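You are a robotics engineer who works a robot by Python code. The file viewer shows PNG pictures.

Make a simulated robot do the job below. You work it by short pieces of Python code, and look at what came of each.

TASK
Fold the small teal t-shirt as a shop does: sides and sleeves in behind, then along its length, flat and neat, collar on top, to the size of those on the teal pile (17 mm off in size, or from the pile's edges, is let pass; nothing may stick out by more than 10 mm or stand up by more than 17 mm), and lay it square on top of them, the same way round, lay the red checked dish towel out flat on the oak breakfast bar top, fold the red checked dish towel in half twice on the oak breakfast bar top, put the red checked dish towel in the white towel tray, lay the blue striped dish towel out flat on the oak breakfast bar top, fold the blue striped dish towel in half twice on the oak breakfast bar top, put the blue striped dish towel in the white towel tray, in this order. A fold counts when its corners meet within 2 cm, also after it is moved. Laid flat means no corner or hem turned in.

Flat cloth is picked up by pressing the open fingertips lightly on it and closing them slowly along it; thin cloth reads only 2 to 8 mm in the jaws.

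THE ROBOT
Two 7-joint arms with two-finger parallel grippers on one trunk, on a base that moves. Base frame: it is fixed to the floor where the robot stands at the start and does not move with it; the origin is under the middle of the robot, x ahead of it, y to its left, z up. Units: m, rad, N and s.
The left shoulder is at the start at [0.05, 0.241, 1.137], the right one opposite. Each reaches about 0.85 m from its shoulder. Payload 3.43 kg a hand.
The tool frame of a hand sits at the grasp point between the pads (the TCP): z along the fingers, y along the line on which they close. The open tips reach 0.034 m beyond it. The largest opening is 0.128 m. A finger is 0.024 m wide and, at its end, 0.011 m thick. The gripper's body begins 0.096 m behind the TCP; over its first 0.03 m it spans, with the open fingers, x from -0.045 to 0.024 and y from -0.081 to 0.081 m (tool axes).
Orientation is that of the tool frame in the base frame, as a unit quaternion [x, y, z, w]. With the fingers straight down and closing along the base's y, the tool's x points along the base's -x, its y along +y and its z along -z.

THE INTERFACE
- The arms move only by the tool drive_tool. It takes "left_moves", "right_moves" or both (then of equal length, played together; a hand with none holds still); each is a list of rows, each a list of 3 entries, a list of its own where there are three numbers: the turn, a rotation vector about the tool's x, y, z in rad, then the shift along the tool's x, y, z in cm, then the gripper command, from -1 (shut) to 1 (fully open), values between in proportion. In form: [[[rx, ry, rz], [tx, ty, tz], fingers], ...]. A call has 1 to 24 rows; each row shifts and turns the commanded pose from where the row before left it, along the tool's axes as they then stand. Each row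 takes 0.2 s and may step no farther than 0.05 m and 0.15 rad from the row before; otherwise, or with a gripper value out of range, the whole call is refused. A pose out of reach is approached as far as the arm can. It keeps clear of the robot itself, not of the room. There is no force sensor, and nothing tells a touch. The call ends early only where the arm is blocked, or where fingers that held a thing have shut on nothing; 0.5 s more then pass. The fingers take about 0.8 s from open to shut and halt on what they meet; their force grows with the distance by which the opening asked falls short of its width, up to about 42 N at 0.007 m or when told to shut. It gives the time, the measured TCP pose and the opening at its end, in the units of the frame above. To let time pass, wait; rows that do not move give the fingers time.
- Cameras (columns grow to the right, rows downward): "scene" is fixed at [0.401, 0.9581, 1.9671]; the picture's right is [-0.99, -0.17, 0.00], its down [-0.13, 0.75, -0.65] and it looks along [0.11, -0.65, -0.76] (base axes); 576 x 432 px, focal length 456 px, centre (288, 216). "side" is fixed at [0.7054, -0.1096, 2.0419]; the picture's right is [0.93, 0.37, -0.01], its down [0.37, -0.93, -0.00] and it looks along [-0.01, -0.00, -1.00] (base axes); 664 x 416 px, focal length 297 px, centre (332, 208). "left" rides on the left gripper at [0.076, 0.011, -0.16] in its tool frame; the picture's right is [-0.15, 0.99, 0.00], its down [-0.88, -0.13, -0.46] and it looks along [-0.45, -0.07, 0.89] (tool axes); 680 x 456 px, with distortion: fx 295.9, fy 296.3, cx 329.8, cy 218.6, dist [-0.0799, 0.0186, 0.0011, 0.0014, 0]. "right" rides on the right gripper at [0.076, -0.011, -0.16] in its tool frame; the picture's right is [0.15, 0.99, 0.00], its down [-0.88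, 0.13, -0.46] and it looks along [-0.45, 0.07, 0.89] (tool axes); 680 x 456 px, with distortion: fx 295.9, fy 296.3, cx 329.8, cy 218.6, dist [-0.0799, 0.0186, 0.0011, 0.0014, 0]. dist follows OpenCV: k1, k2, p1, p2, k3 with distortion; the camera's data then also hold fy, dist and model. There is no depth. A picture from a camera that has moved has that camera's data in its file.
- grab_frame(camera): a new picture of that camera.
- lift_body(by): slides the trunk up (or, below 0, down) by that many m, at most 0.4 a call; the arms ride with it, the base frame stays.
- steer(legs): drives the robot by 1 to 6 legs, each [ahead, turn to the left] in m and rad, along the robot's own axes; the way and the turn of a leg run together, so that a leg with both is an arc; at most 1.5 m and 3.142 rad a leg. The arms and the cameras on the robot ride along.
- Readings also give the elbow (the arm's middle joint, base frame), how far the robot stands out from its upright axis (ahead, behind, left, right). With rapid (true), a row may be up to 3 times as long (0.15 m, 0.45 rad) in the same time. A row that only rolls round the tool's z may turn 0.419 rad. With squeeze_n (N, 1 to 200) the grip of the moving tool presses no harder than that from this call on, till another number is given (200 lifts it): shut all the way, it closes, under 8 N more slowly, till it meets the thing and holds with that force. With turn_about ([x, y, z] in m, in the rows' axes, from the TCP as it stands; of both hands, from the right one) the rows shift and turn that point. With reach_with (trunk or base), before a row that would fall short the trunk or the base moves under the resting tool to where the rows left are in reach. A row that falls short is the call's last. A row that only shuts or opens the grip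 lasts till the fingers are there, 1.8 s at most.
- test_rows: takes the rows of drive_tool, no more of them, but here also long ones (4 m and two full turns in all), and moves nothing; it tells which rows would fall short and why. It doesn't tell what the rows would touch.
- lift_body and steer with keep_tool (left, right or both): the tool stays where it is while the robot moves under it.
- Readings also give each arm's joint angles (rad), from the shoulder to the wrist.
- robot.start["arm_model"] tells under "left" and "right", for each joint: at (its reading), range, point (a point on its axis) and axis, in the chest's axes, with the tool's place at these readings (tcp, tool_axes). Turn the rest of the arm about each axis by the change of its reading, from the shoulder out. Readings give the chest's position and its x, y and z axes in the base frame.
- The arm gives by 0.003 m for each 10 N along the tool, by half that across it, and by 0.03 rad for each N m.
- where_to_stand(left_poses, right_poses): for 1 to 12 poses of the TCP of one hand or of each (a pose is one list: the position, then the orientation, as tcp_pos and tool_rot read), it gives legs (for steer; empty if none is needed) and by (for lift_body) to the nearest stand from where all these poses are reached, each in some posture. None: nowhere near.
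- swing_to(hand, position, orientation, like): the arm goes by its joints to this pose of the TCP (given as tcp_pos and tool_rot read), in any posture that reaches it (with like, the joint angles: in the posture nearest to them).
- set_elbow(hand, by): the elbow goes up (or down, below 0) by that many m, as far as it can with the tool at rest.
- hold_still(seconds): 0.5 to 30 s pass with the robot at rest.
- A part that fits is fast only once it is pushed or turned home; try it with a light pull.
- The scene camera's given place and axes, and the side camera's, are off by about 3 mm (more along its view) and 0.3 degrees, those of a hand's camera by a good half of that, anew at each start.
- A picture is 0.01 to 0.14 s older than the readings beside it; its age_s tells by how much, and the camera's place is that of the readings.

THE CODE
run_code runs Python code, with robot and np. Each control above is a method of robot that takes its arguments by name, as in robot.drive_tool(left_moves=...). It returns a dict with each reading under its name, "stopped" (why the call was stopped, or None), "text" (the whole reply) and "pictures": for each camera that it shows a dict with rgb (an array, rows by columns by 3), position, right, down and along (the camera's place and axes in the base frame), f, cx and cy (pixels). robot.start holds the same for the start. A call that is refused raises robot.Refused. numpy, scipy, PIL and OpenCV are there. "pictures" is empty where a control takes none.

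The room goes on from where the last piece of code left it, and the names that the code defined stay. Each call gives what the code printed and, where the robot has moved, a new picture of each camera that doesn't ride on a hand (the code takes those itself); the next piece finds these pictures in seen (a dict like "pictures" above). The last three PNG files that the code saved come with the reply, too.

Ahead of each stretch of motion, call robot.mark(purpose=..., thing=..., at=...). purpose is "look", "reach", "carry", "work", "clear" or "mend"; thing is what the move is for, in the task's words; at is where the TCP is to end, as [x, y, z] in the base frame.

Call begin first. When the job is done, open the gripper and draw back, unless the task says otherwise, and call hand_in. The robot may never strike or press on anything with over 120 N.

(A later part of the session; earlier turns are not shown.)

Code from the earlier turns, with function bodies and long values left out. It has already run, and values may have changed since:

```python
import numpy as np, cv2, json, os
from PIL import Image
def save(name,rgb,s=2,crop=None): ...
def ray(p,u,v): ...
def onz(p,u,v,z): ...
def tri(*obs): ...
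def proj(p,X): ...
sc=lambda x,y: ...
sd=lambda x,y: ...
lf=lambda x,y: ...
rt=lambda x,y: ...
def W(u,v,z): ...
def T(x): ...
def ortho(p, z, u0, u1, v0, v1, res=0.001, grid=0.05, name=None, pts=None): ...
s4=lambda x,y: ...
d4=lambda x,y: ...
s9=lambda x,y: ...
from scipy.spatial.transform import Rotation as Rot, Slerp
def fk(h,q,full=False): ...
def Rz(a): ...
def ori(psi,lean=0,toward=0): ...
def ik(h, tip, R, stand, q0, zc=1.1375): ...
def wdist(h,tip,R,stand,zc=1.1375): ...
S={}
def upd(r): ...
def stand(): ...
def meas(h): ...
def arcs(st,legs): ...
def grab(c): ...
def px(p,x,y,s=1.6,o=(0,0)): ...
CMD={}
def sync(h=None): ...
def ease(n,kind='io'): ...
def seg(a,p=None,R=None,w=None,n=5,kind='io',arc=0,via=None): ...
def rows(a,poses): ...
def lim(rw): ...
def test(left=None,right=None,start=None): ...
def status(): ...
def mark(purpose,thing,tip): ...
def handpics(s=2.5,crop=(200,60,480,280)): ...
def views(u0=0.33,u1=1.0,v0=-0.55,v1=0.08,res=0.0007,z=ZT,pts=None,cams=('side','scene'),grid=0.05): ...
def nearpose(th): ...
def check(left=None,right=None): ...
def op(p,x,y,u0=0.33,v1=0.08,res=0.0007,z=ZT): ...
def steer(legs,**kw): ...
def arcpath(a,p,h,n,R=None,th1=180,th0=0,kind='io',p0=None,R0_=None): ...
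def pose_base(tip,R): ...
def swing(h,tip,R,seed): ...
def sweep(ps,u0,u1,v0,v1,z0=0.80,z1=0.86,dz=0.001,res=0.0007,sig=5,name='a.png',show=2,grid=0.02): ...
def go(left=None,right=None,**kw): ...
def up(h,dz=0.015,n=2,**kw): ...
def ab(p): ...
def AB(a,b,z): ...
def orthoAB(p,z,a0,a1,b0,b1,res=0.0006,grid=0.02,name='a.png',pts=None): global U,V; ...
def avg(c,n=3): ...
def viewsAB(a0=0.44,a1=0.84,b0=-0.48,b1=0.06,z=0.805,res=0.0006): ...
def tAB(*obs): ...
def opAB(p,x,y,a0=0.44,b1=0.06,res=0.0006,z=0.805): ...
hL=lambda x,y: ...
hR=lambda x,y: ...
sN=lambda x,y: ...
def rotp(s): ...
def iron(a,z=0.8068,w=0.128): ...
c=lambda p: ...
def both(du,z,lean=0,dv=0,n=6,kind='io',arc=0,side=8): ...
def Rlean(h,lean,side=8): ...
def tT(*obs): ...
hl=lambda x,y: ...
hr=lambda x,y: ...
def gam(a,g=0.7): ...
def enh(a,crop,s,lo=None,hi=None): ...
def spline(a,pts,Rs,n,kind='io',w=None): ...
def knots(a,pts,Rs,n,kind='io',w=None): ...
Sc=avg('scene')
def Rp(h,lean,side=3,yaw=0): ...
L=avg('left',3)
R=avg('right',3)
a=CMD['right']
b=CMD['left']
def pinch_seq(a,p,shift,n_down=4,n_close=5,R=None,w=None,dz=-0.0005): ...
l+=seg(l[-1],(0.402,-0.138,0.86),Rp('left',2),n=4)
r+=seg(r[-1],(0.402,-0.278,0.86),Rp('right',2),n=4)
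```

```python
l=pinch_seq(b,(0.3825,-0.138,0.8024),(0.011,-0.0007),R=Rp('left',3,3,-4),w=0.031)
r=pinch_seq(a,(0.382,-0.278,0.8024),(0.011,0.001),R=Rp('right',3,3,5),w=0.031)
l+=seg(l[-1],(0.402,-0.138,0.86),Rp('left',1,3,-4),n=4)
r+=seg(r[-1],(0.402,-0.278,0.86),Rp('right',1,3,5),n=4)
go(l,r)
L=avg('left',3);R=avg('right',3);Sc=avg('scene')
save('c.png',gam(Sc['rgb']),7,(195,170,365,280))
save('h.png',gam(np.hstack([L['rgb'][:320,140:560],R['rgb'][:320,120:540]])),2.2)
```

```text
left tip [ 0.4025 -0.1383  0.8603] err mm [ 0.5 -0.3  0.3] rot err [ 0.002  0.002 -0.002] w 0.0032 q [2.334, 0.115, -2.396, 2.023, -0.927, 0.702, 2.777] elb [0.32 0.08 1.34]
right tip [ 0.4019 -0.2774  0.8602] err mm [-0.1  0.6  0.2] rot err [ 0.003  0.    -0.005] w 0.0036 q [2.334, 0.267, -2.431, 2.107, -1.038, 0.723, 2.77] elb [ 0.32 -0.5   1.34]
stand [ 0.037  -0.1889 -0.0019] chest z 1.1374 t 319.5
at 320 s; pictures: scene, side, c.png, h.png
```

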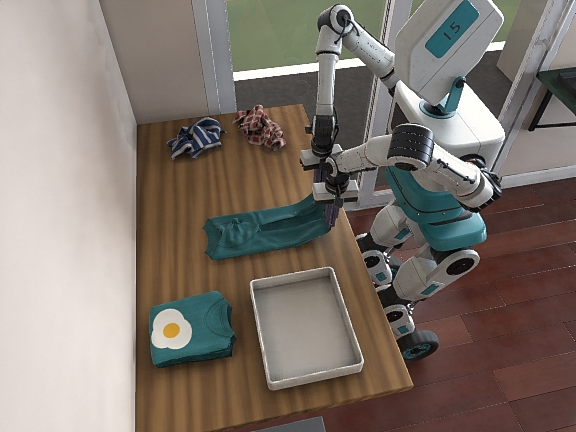

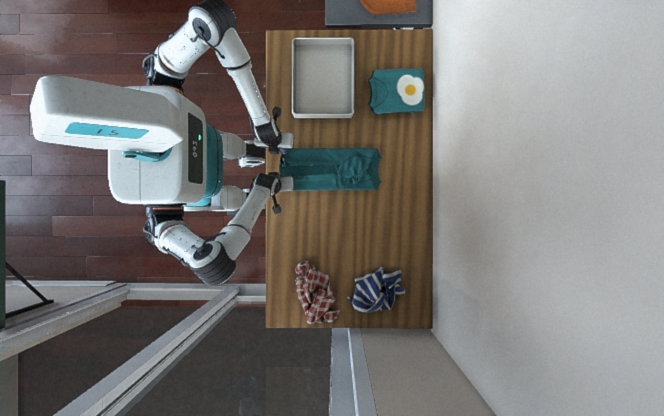

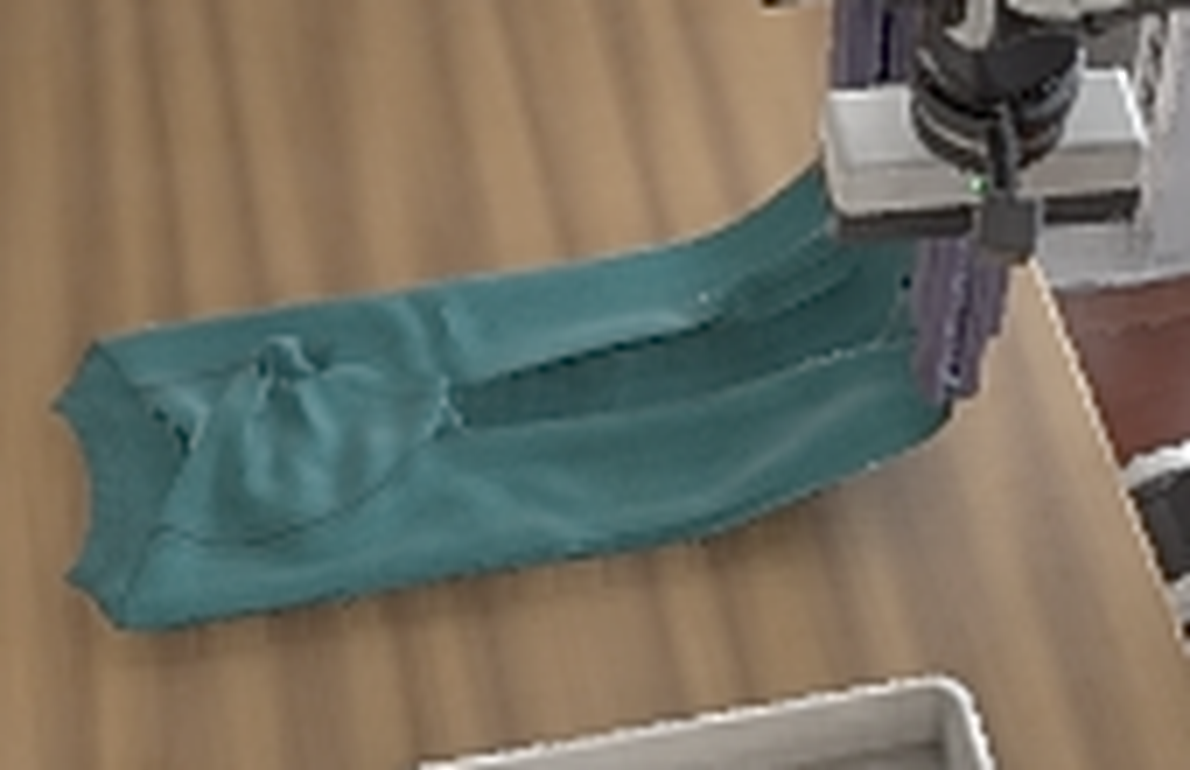

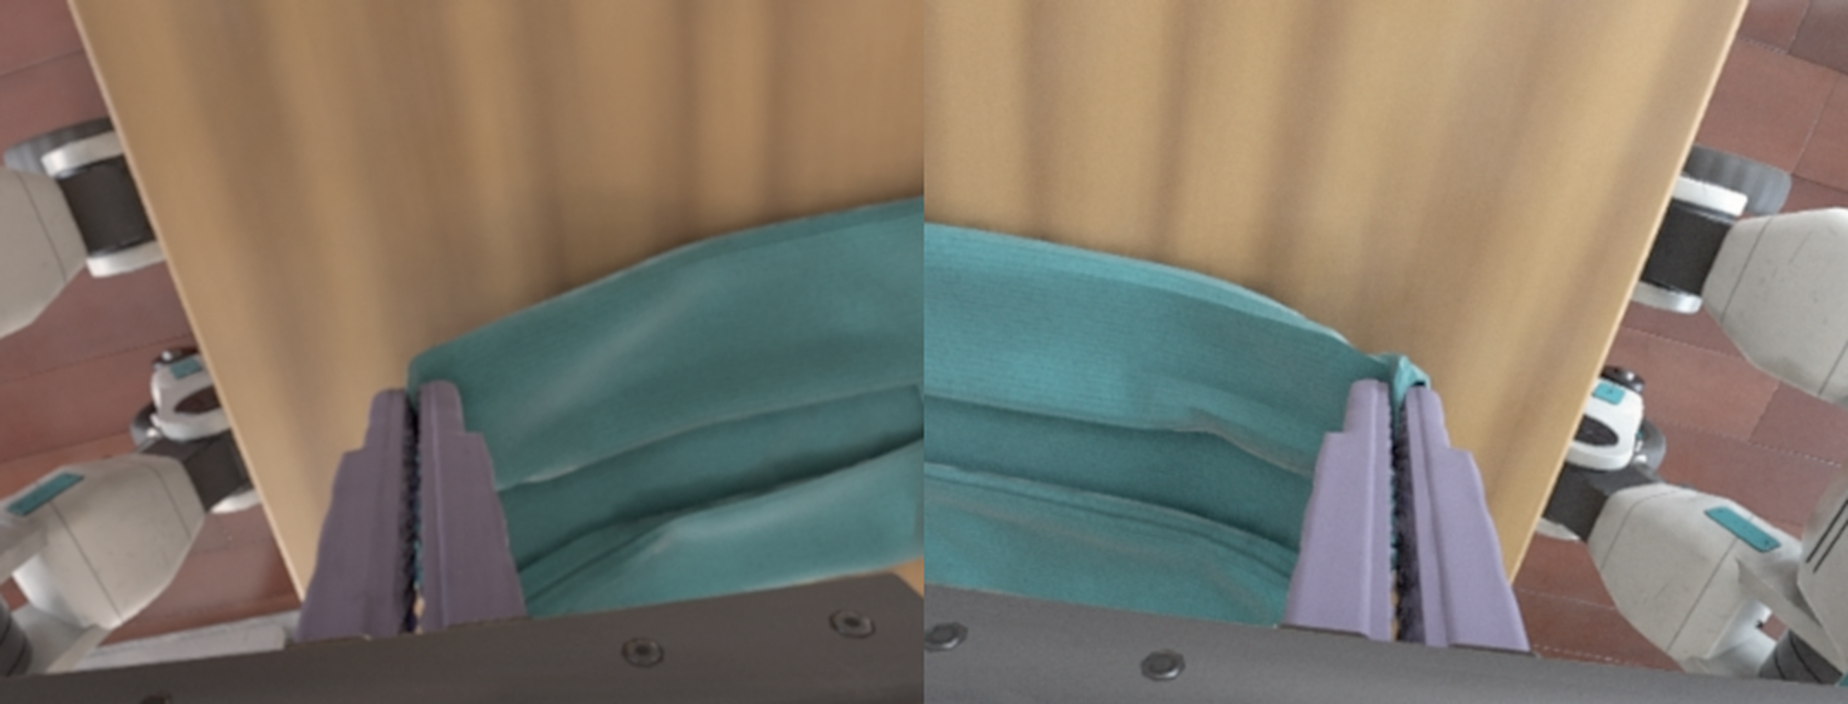

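```python
mark('work','small teal t-shirt',(0.742,-0.134,0.85))
a=CMD['right'];b=CMD['left']
l=spline(b,[(0.44,-0.137,0.92),(0.50,-0.136,0.958)],[Rp('left',0,3,-3),Rp('left',0,3,-2)],5)
r=spline(a,[(0.44,-0.277,0.92),(0.50,-0.276,0.958)],[Rp('right',0,3,4),Rp('right',0,3,3)],5)
go(l,r,quiet=True)
steer([[0.118,0]]);status()
a=CMD['right'];b=CMD['left']
pp=[(0.675,0.932),(0.718,0.888),(0.738,0.852)]
l=spline(b,[(u,-0.134,z) for u,z in pp],[Rp('left',0,3,-2)]*3,8)
r=spline(a,[(u,-0.274,z) for u,z in pp],[Rp('right',0,3,3)]*3,8)
go(l,r)
P=views(0.45,0.90,-0.36,-0.04,0.0005)
L=avg('left',3);R=avg('right',3)
save('h.png',gam(np.hstack([L['rgb'][:320,60:560],R['rgb'][:320,120:620]])),1.9)
```

```text
left tip [ 0.617  -0.1345  0.958 ] err mm [0. 0. 0.] rot err [0. 0. 0.] w 0.0032 q [2.304, 0.192, -2.278, 1.585, -0.747, 1.122, 2.47] elb [0.44 0.1  1.33]
right tip [ 0.6163 -0.2743  0.9577] err mm [0. 0. 0.] rot err [0. 0. 0.] w 0.0036 q [2.313, 0.314, -2.286, 1.662, -0.812, 1.134, 2.443] elb [ 0.44 -0.51  1.33]
stand [ 0.1543 -0.1913  0.0071] chest z 1.1374 t 322.9
left tip [ 0.7374 -0.1338  0.8522] err mm [-0.6  0.2  0.2] rot err [0.001 0.    0.002] w 0.0032 q [1.831, 0.049, -2.218, 0.953, -0.92, 1.215, 2.231] elb [0.51 0.06 1.21]
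right tip [ 0.7382 -0.274   0.8522] err mm [ 0.2 -0.   0.2] rot err [ 0.002 -0.003  0.001] w 0.0036 q [1.848, 0.162, -2.21, 1.049, -0.965, 1.199, 2.206] elb [ 0.51 -0.46  1.21]
stand [ 0.1548 -0.1913  0.0071] chest z 1.1381 t 325.7
at 326 s; pictures: scene, side, a.png, b.png, h.png
```

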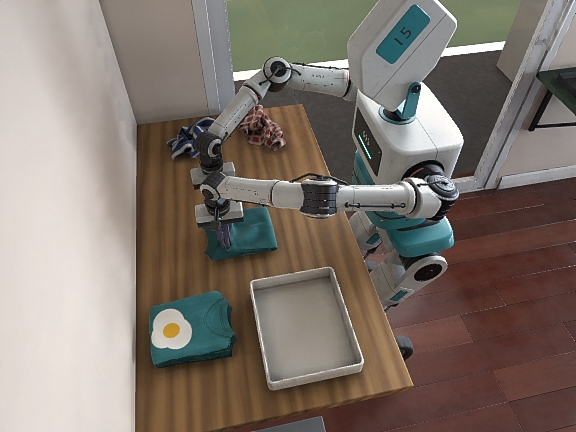

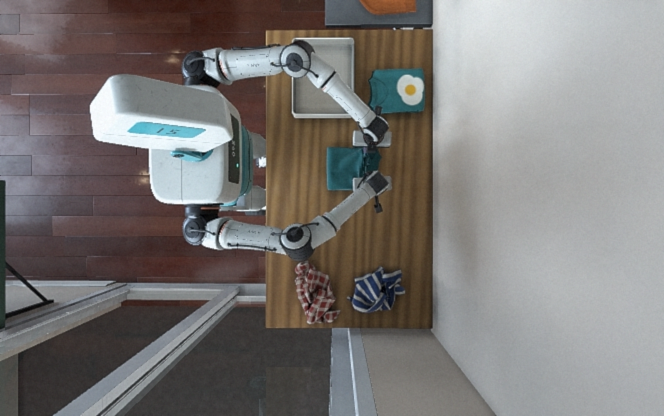

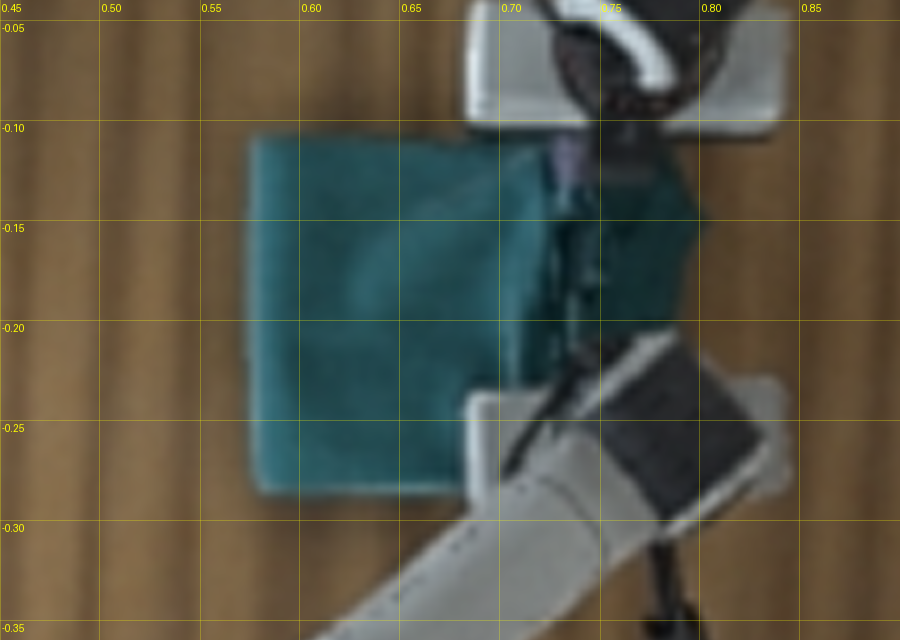

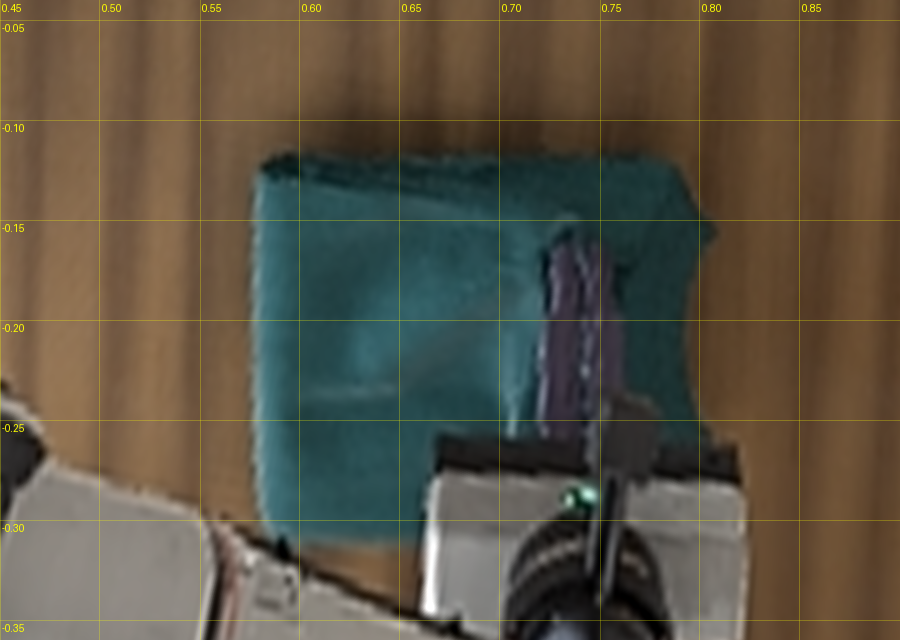

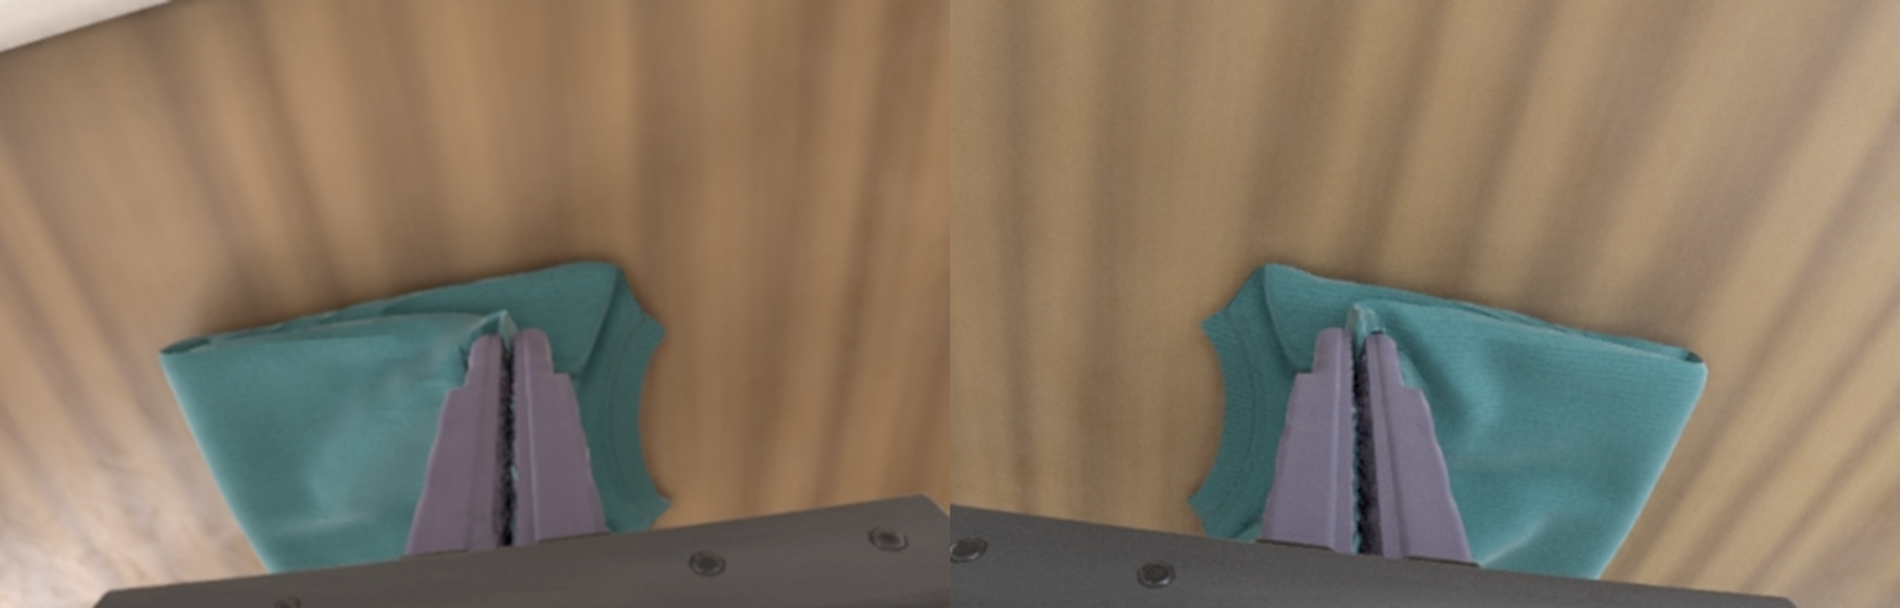

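```python
oL=(60,0);oR=(120-500,0)
for nm,p,o,xy,z in [('L shoulder',L,oL,(612,262),0.809),('L neck',L,oL,(667,332),0.803),('L neck far',L,oL,(671,510),0.803),('L fold corner',L,oL,(163,352),0.815),('L edge',L,oL,(500,275),0.808),('L hem corner',L,oL,(507,310),0.856),
                    ('R shoulder',R,oR,(1268,264),0.809),('R neck',R,oR,(1203,325),0.803),('R neck near',R,oR,(1189,500),0.803),('R fold corner',R,oR,(1706,365),0.815),('R edge',R,oR,(1380,285),0.808),('R hem corner',R,oR,(1356,305),0.856)]:
    print(nm,T(onz(*px(p,*xy,1.9,o),z)).round(4))
```

```text
L shoulder [ 0.7825 -0.116   0.809 ]
L neck [ 0.8052 -0.1542  0.803 ]
L neck far [ 0.8032 -0.2595  0.803 ]
L fold corner [ 0.5803 -0.1169  0.815 ]
L edge [ 0.7355 -0.1135  0.808 ]
L hem corner [ 0.7388 -0.1127  0.856 ]
R shoulder [ 0.7766 -0.2921  0.809 ]
R neck [ 0.8025 -0.2571  0.803 ]
R neck near [ 0.8029 -0.1548  0.803 ]
R fold corner [ 0.5775 -0.2902  0.815 ]
R edge [ 0.7289 -0.2925  0.808 ]
R hem corner [ 0.7404 -0.2978  0.856 ]
at 326 s; pictures: none, as the robot has not moved
```

```python
mark('work','small teal t-shirt',(0.755,-0.133,0.824))
a=CMD['right'];b=CMD['left']
out=[]
for h,c,v,yaw in (('left',b,-0.1335,-2),('right',a,-0.273,3)):
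    s=spline(c,[(0.749,v,0.838),(0.755,v,0.823)],[Rp(h,0,3,yaw)]*2,4)
    s+=seg(s[-1],(0.767,v,0.822),Rp(h,2,3,yaw),w=0.026,n=2,kind='l')
    s+=seg(s[-1],(0.785,v,0.821),Rp(h,5,3,yaw),n=2,kind='l')
    s+=spline(s[-1],[(0.787,v,0.855),(0.73,v,0.895)],[Rp(h,5,3,yaw),Rp(h,0,3,yaw)],5,w=[0.026,0.015])
    out.append(s)
go(*out)
P=views(0.45,0.90,-0.36,-0.04,0.0005)
L=avg('left',3);R=avg('right',3)
save('h.png',gam(np.hstack([L['rgb'][:320,60:560],R['rgb'][:320,120:620]])),1.9)
```

```text
left tip [ 0.7297 -0.1331  0.8957] err mm [-0.3  0.4  0.7] rot err [ 0.001 -0.007  0.002] w 0.0148 q [1.895, 0.096, -2.135, 1.021, -0.967, 1.286, 2.279] elb [0.5  0.07 1.23]
right tip [ 0.7294 -0.2729  0.8956] err mm [-0.6  0.1  0.6] rot err [ 0.    -0.007 -0.003] w 0.0146 q [1.901, 0.211, -2.112, 1.11, -1.023, 1.286, 2.264] elb [ 0.5  -0.47  1.23]
stand [ 0.1548 -0.1913  0.0071] chest z 1.139 t 328.8
at 329 s; pictures: scene, side, a.png, b.png, h.png
```

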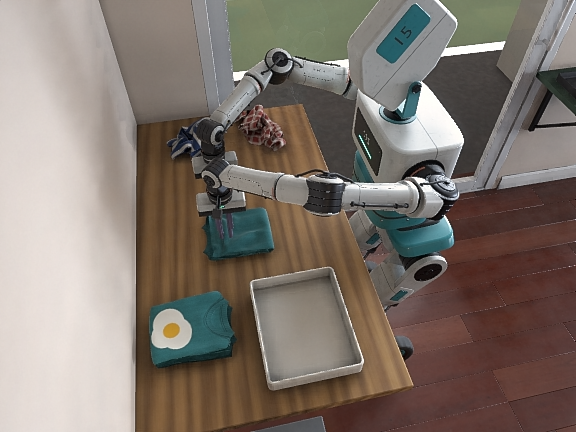

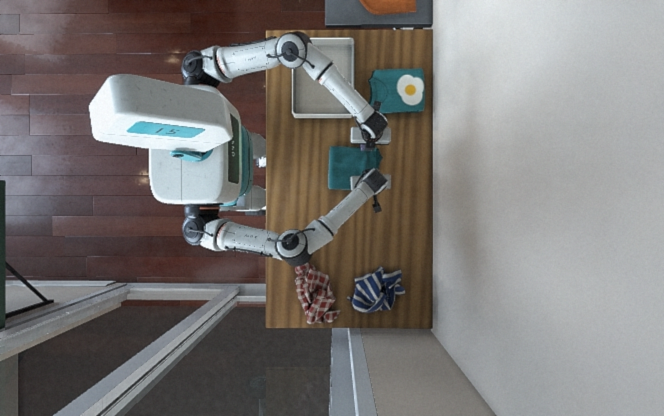

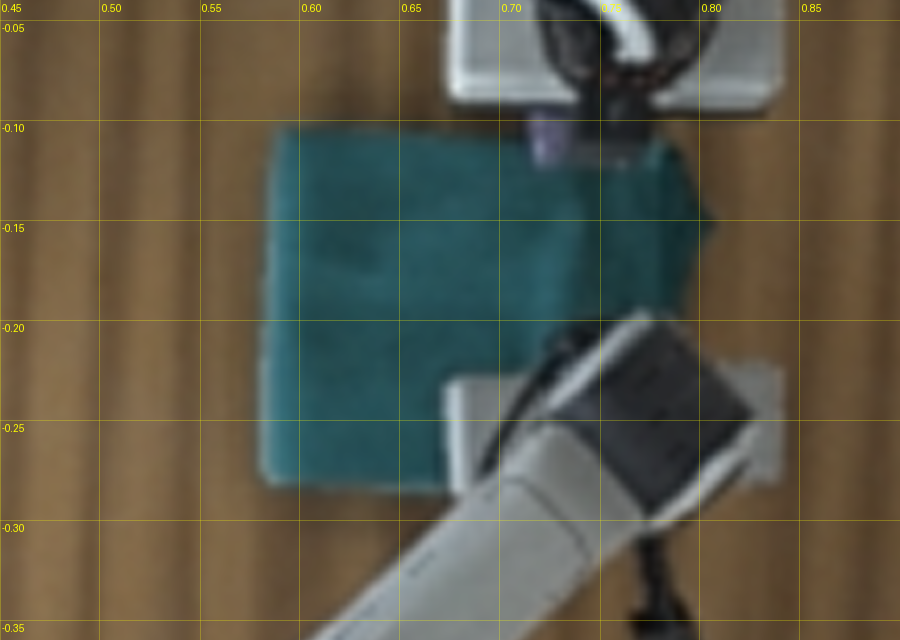

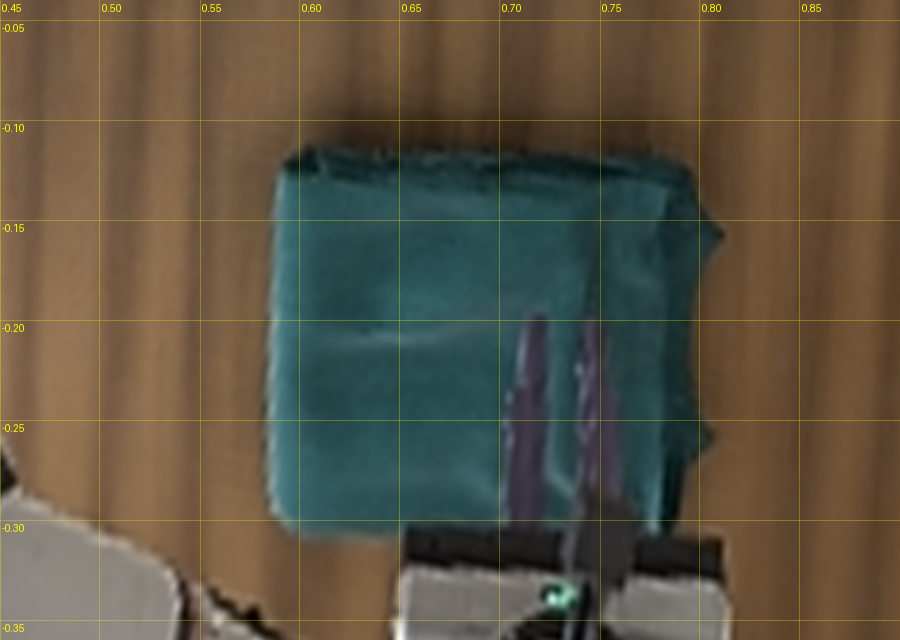

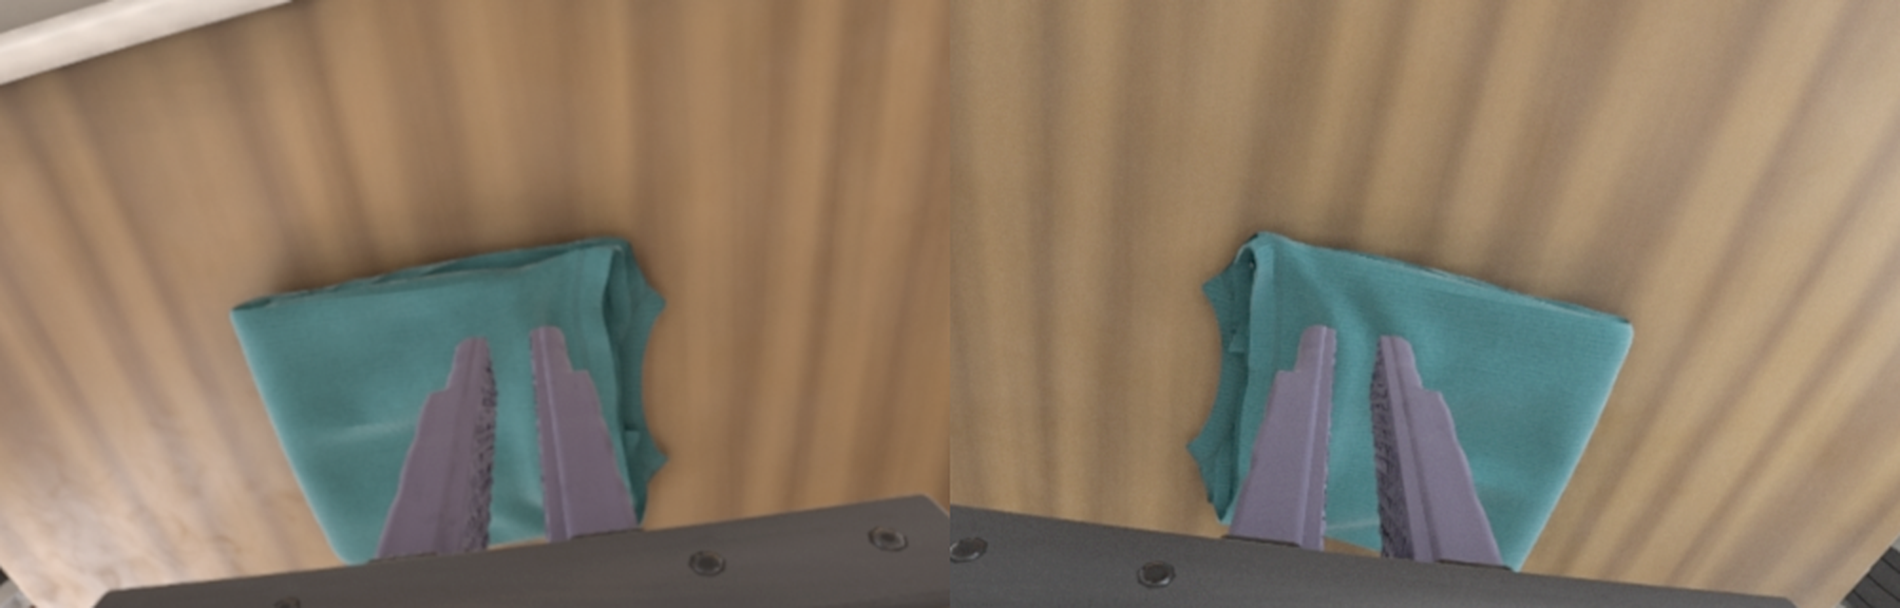

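```python
L=avg('left',8);R=avg('right',8)
save('a.png',gam(L['rgb'],0.85),5,(170,110,430,310))
save('b.png',gam(R['rgb'],0.85),5,(235,110,495,310))
Sc=avg('scene',6)
Image.fromarray(enh(Sc['rgb'],(198,200,282,268),13)).save('c.png')
```

```text
at 329 s; pictures: a.png, b.png, c.png
```

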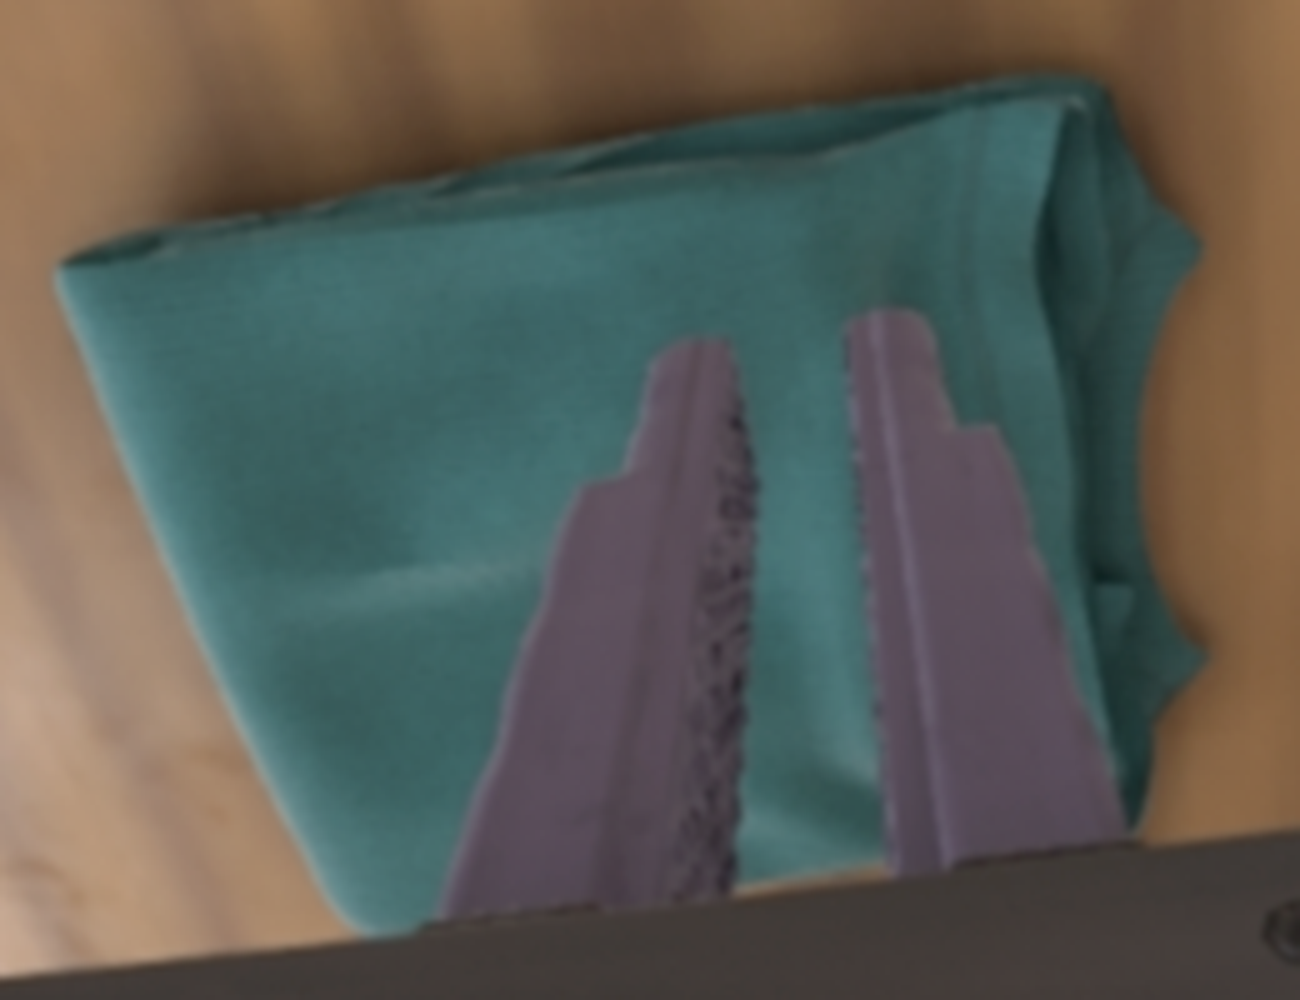

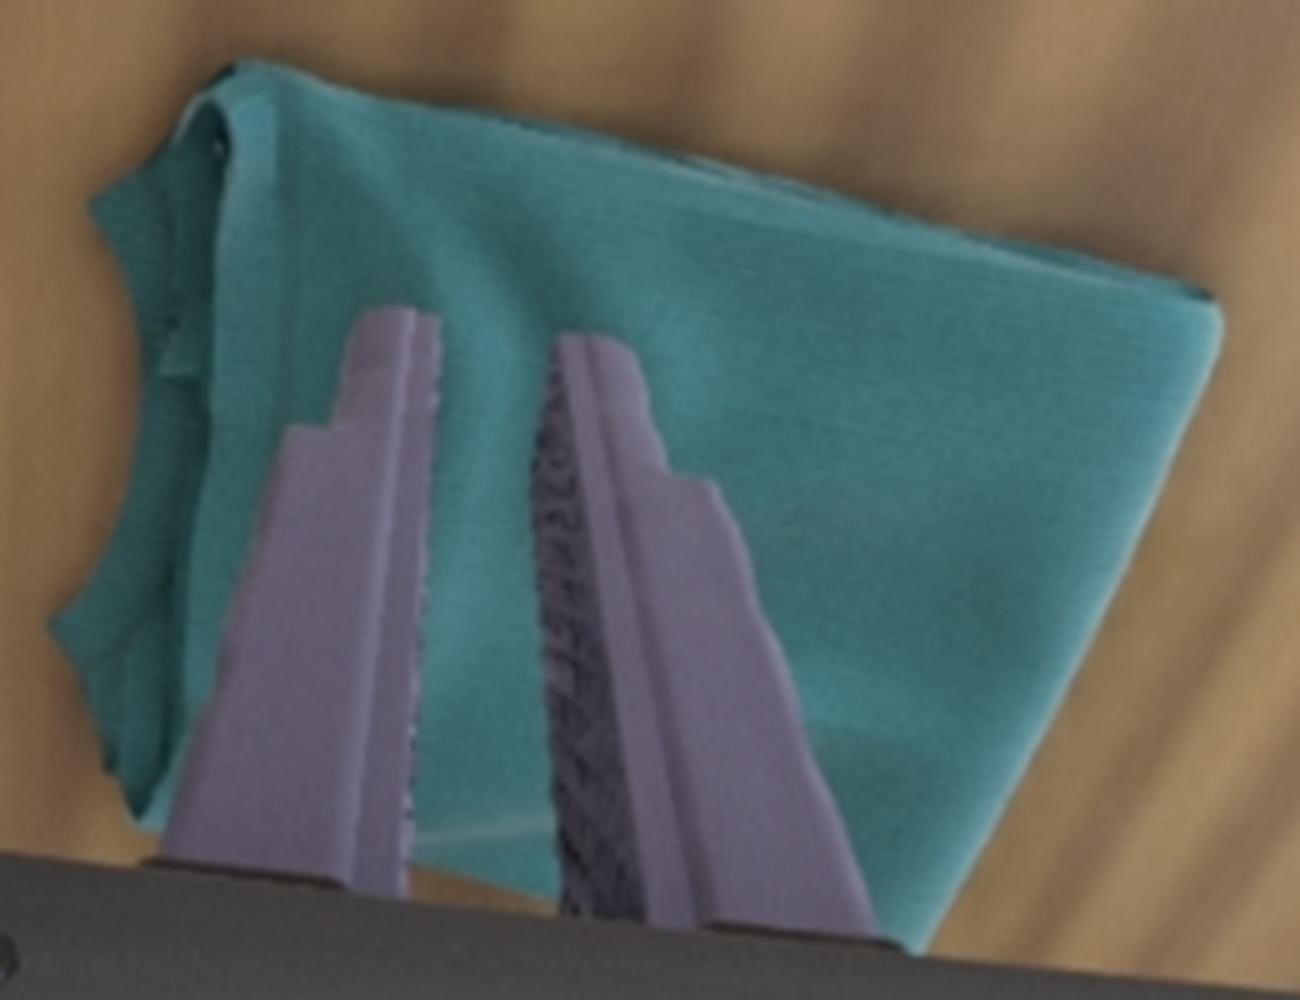

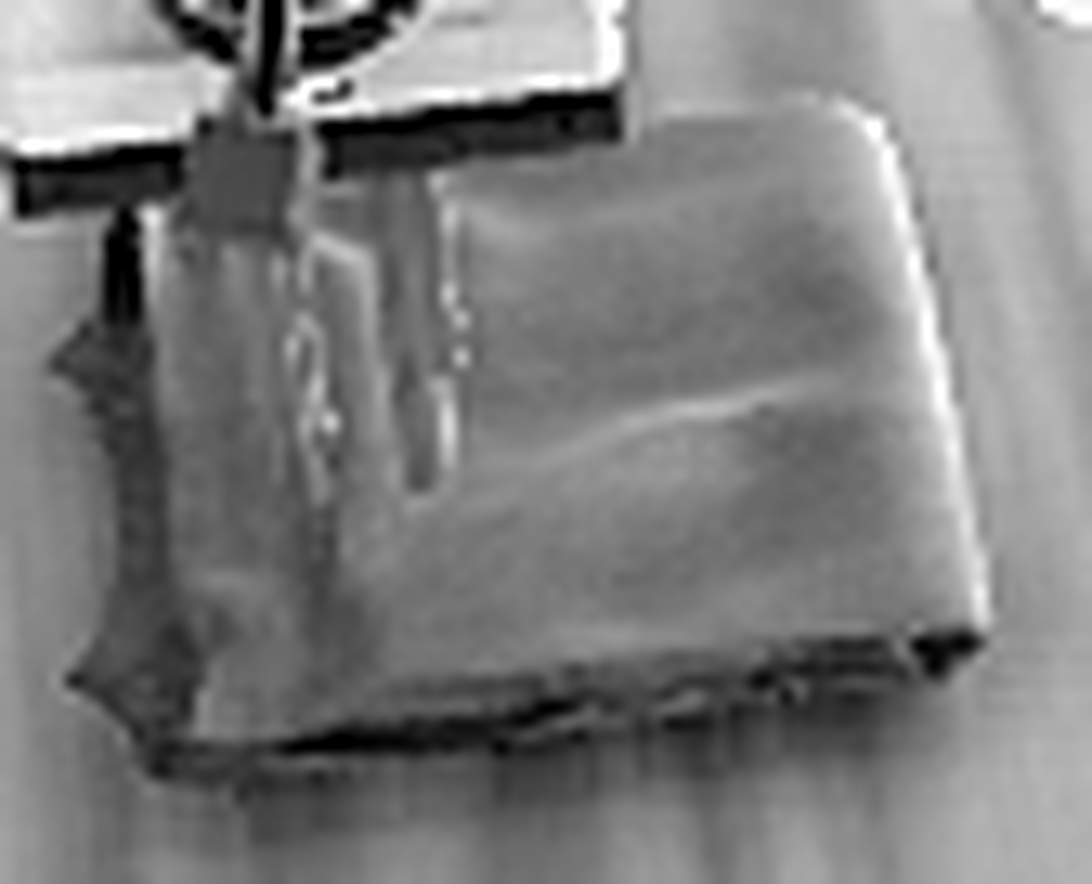

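```python
def spread(a,w,n=6,dz=0.0002):
    return [(a[0]+[0,0,dz*((i%2)*2-1)],a[1],a[2]+(w-a[2])*(i+1)/n) for i in range(n)]
mark('work','small teal t-shirt',(0.594,-0.199,0.8125))
a=CMD['right'];b=CMD['left']
l=spline(b,[(0.68,-0.02,0.96),(0.58,0.14,1.0)],[ori(235,3,-90),ori(170,0,0)],10,w=[0.04,0.09])
r=[a]*2+spline(a,[(0.66,-0.245,0.895),(0.596,-0.200,0.85)],[ori(135,2,90),ori(177.5,0,0)],8,kind='i',w=[0.005,0.0])
r+=seg(r[-1],(0.594,-0.199,0.8125),n=4,kind='o')
r+=spread(r[-1],0.128,7)+spread((r[-1][0],r[-1][1],0.128),0.128,1)
r+=spline(r[-1],[(0.60,-0.199,0.845),(0.66,-0.201,0.855)],[ori(177.5,0,0)]*2,5)
go(l,r)
P=views(0.45,0.90,-0.36,-0.04,0.0005)
R=avg('right',3)
ortho(R,0.82,0.54,0.85,-0.33,-0.07,0.0003,0.02,name='h.png');
```

```text
left tip [0.5789 0.1404 1.    ] err mm [-1.1  0.4  0. ] rot err [-0.     0.     0.002] w 0.0899 q [2.262, 1.061, -2.018, 1.819, -1.22, 1.66, 0.52] elb [0.34 0.32 1.24]
right tip [ 0.6599 -0.2004  0.8556] err mm [-0.1  0.6  0.6] rot err [0.    0.002 0.003] w 0.1281 q [1.817, 0.133, -1.979, 1.323, -1.227, 1.281, 1.136] elb [ 0.51 -0.45  1.2 ]
stand [ 0.1548 -0.1913  0.0071] chest z 1.1369 t 337.8
at 338 s; pictures: scene, side, a.png, b.png, h.png
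```

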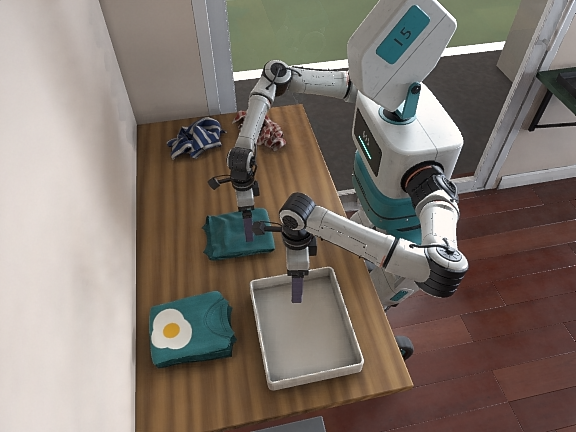

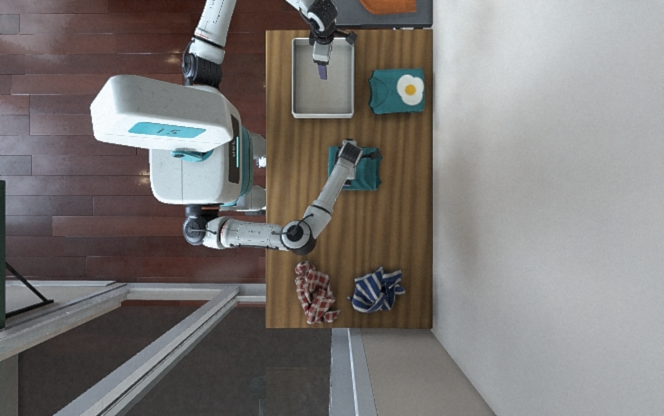

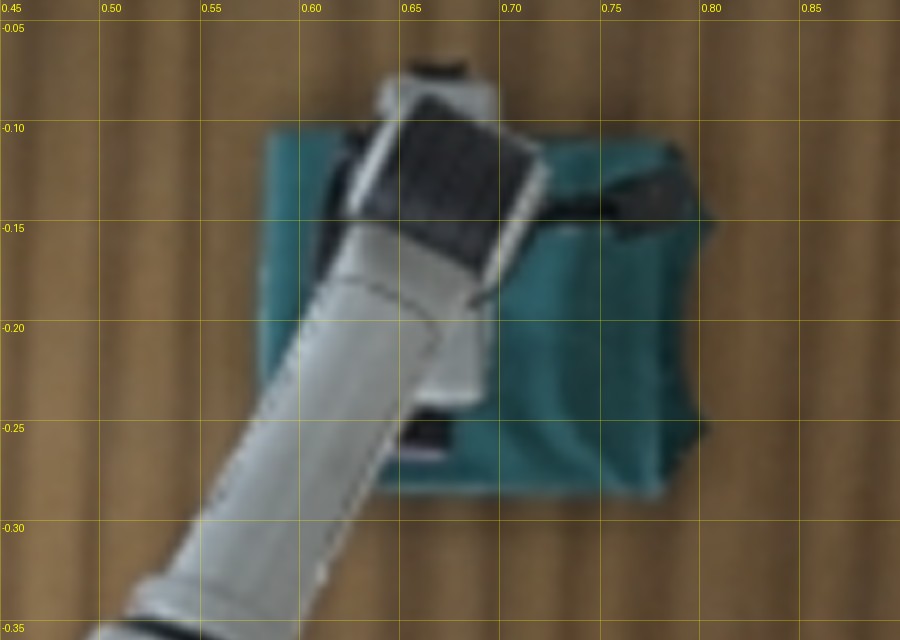

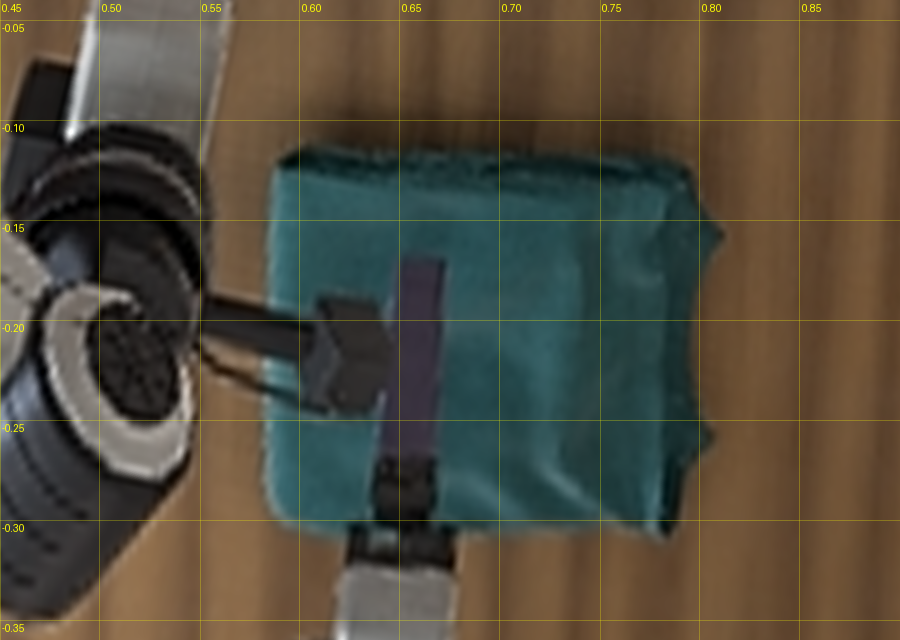

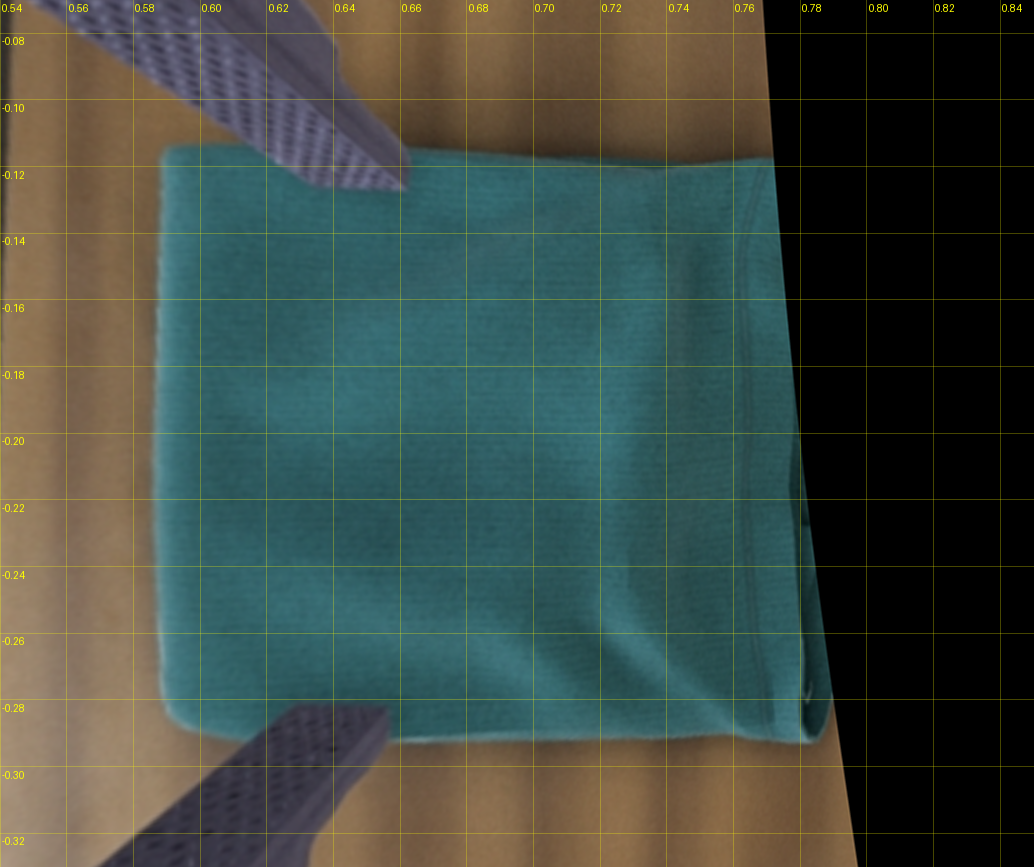

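```python
am=robot.start['arm_model']['left']
print([np.round(j['range'],2).tolist() for j in am['joints']] if 'joints' in am else am.keys())
def tr(h,ps):
    out=[];a=CMD[h]
    return robot.test_rows(**{h+'_moves':rows(a,ps)})['text']
q0=np.array(S['left_joint_angles']) if 'left_joint_angles' in S else None
print([k for k in S.keys()])
for bu in (-0.12,-0.17,-0.22):
  for v in (-0.2,-0.13):
    off=np.array([0.155-bu,0,0])
    ps=[(np.array([0.33,0.05,0.95])+off,ori(100,45,0),0.1),(np.array([0.22,v,0.80])+off,ori(90,88,0),0.1),(np.array([0.316,v,0.80])+off,ori(90,88,0),0.1),
        (np.array([0.35,v,0.92])+off,ori(90,45,0),0.1),(np.array([0.40,v+0.04,1.02])+off,ori(90,10,0),0.1)]
    print(bu,v,tr('left',ps))
```

```text
dict_keys(['at', 'range', 'point', 'axis', 'slides', 'tcp', 'tool_axes'])
['stopped', 't', 'left_tcp_pos', 'left_tool_rot', 'left_gripper_width', 'left_joint angles', 'left_elbow', 'right_tcp_pos', 'right_tool_rot', 'right_gripper_width', 'right_joint angles', 'right_elbow', 'trunk travel left (down, up)', 'robot x, y, heading', 'stands out', 'chest position', 'chest axes', 'arm_model', "left joints allow a turn about the tool's z of", "right joints allow a turn about the tool's z of", 'right hand out of reach, approached as far as the arm can', 'stopped in leg 1']
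-0.12 -0.2 left hand would fall short: row 1, 2, 3, 4, 5 (row 1: joint 4 at its end (1 is at the shoulder); short by 0.014 m and 0.175 rad; the last pose is in reach with the trunk moved by -0.05 m; with reach_with the robot looks for a place from which the rows are in reach)
-0.12 -0.13 left hand would fall short: row 1, 2, 3, 4 (row 1: joint 4 at its end (1 is at the shoulder); short by 0.014 m and 0.175 rad; another posture of the arm reaches the last pose; with reach_with the robot looks for a place from which the rows are in reach)
-0.17 -0.2 left hand would fall short: row 2, 3, 5 (row 2: joint 4 at its end (1 is at the shoulder); short by 0.257 m and 0.593 rad; the last pose is in reach with the trunk moved by -0.15 m; with reach_with the robot looks for a place from which the rows are in reach)
-0.17 -0.13 left hand would fall short: row 2, 3, 4 (row 2: joint 4 at its end (1 is at the shoulder); short by 0.231 m and 0.628 rad; another posture of the arm reaches the last pose; with reach_with the robot looks for a place from which the rows are in reach)
-0.22 -0.2 left hand would fall short: row 2, 3, 4, 5 (row 2: joint 3, 5, 6 at its end (1 is at the shoulder); short by 0.059 m and 0.14 rad; the last pose is in reach with the trunk moved by -0.05 m; with reach_with the robot looks for a place from which the rows are in reach)
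-0.22 -0.13 left hand would fall short: row 2, 3, 4, 5 (row 2: joint 3, 5 at its end (1 is at the shoulder); short by 0.173 m and 0.489 rad; another posture of the arm reaches the last pose; with reach_with the robot looks for a place from which the rows are in reach)
at 338 s; pictures: scene, side
```

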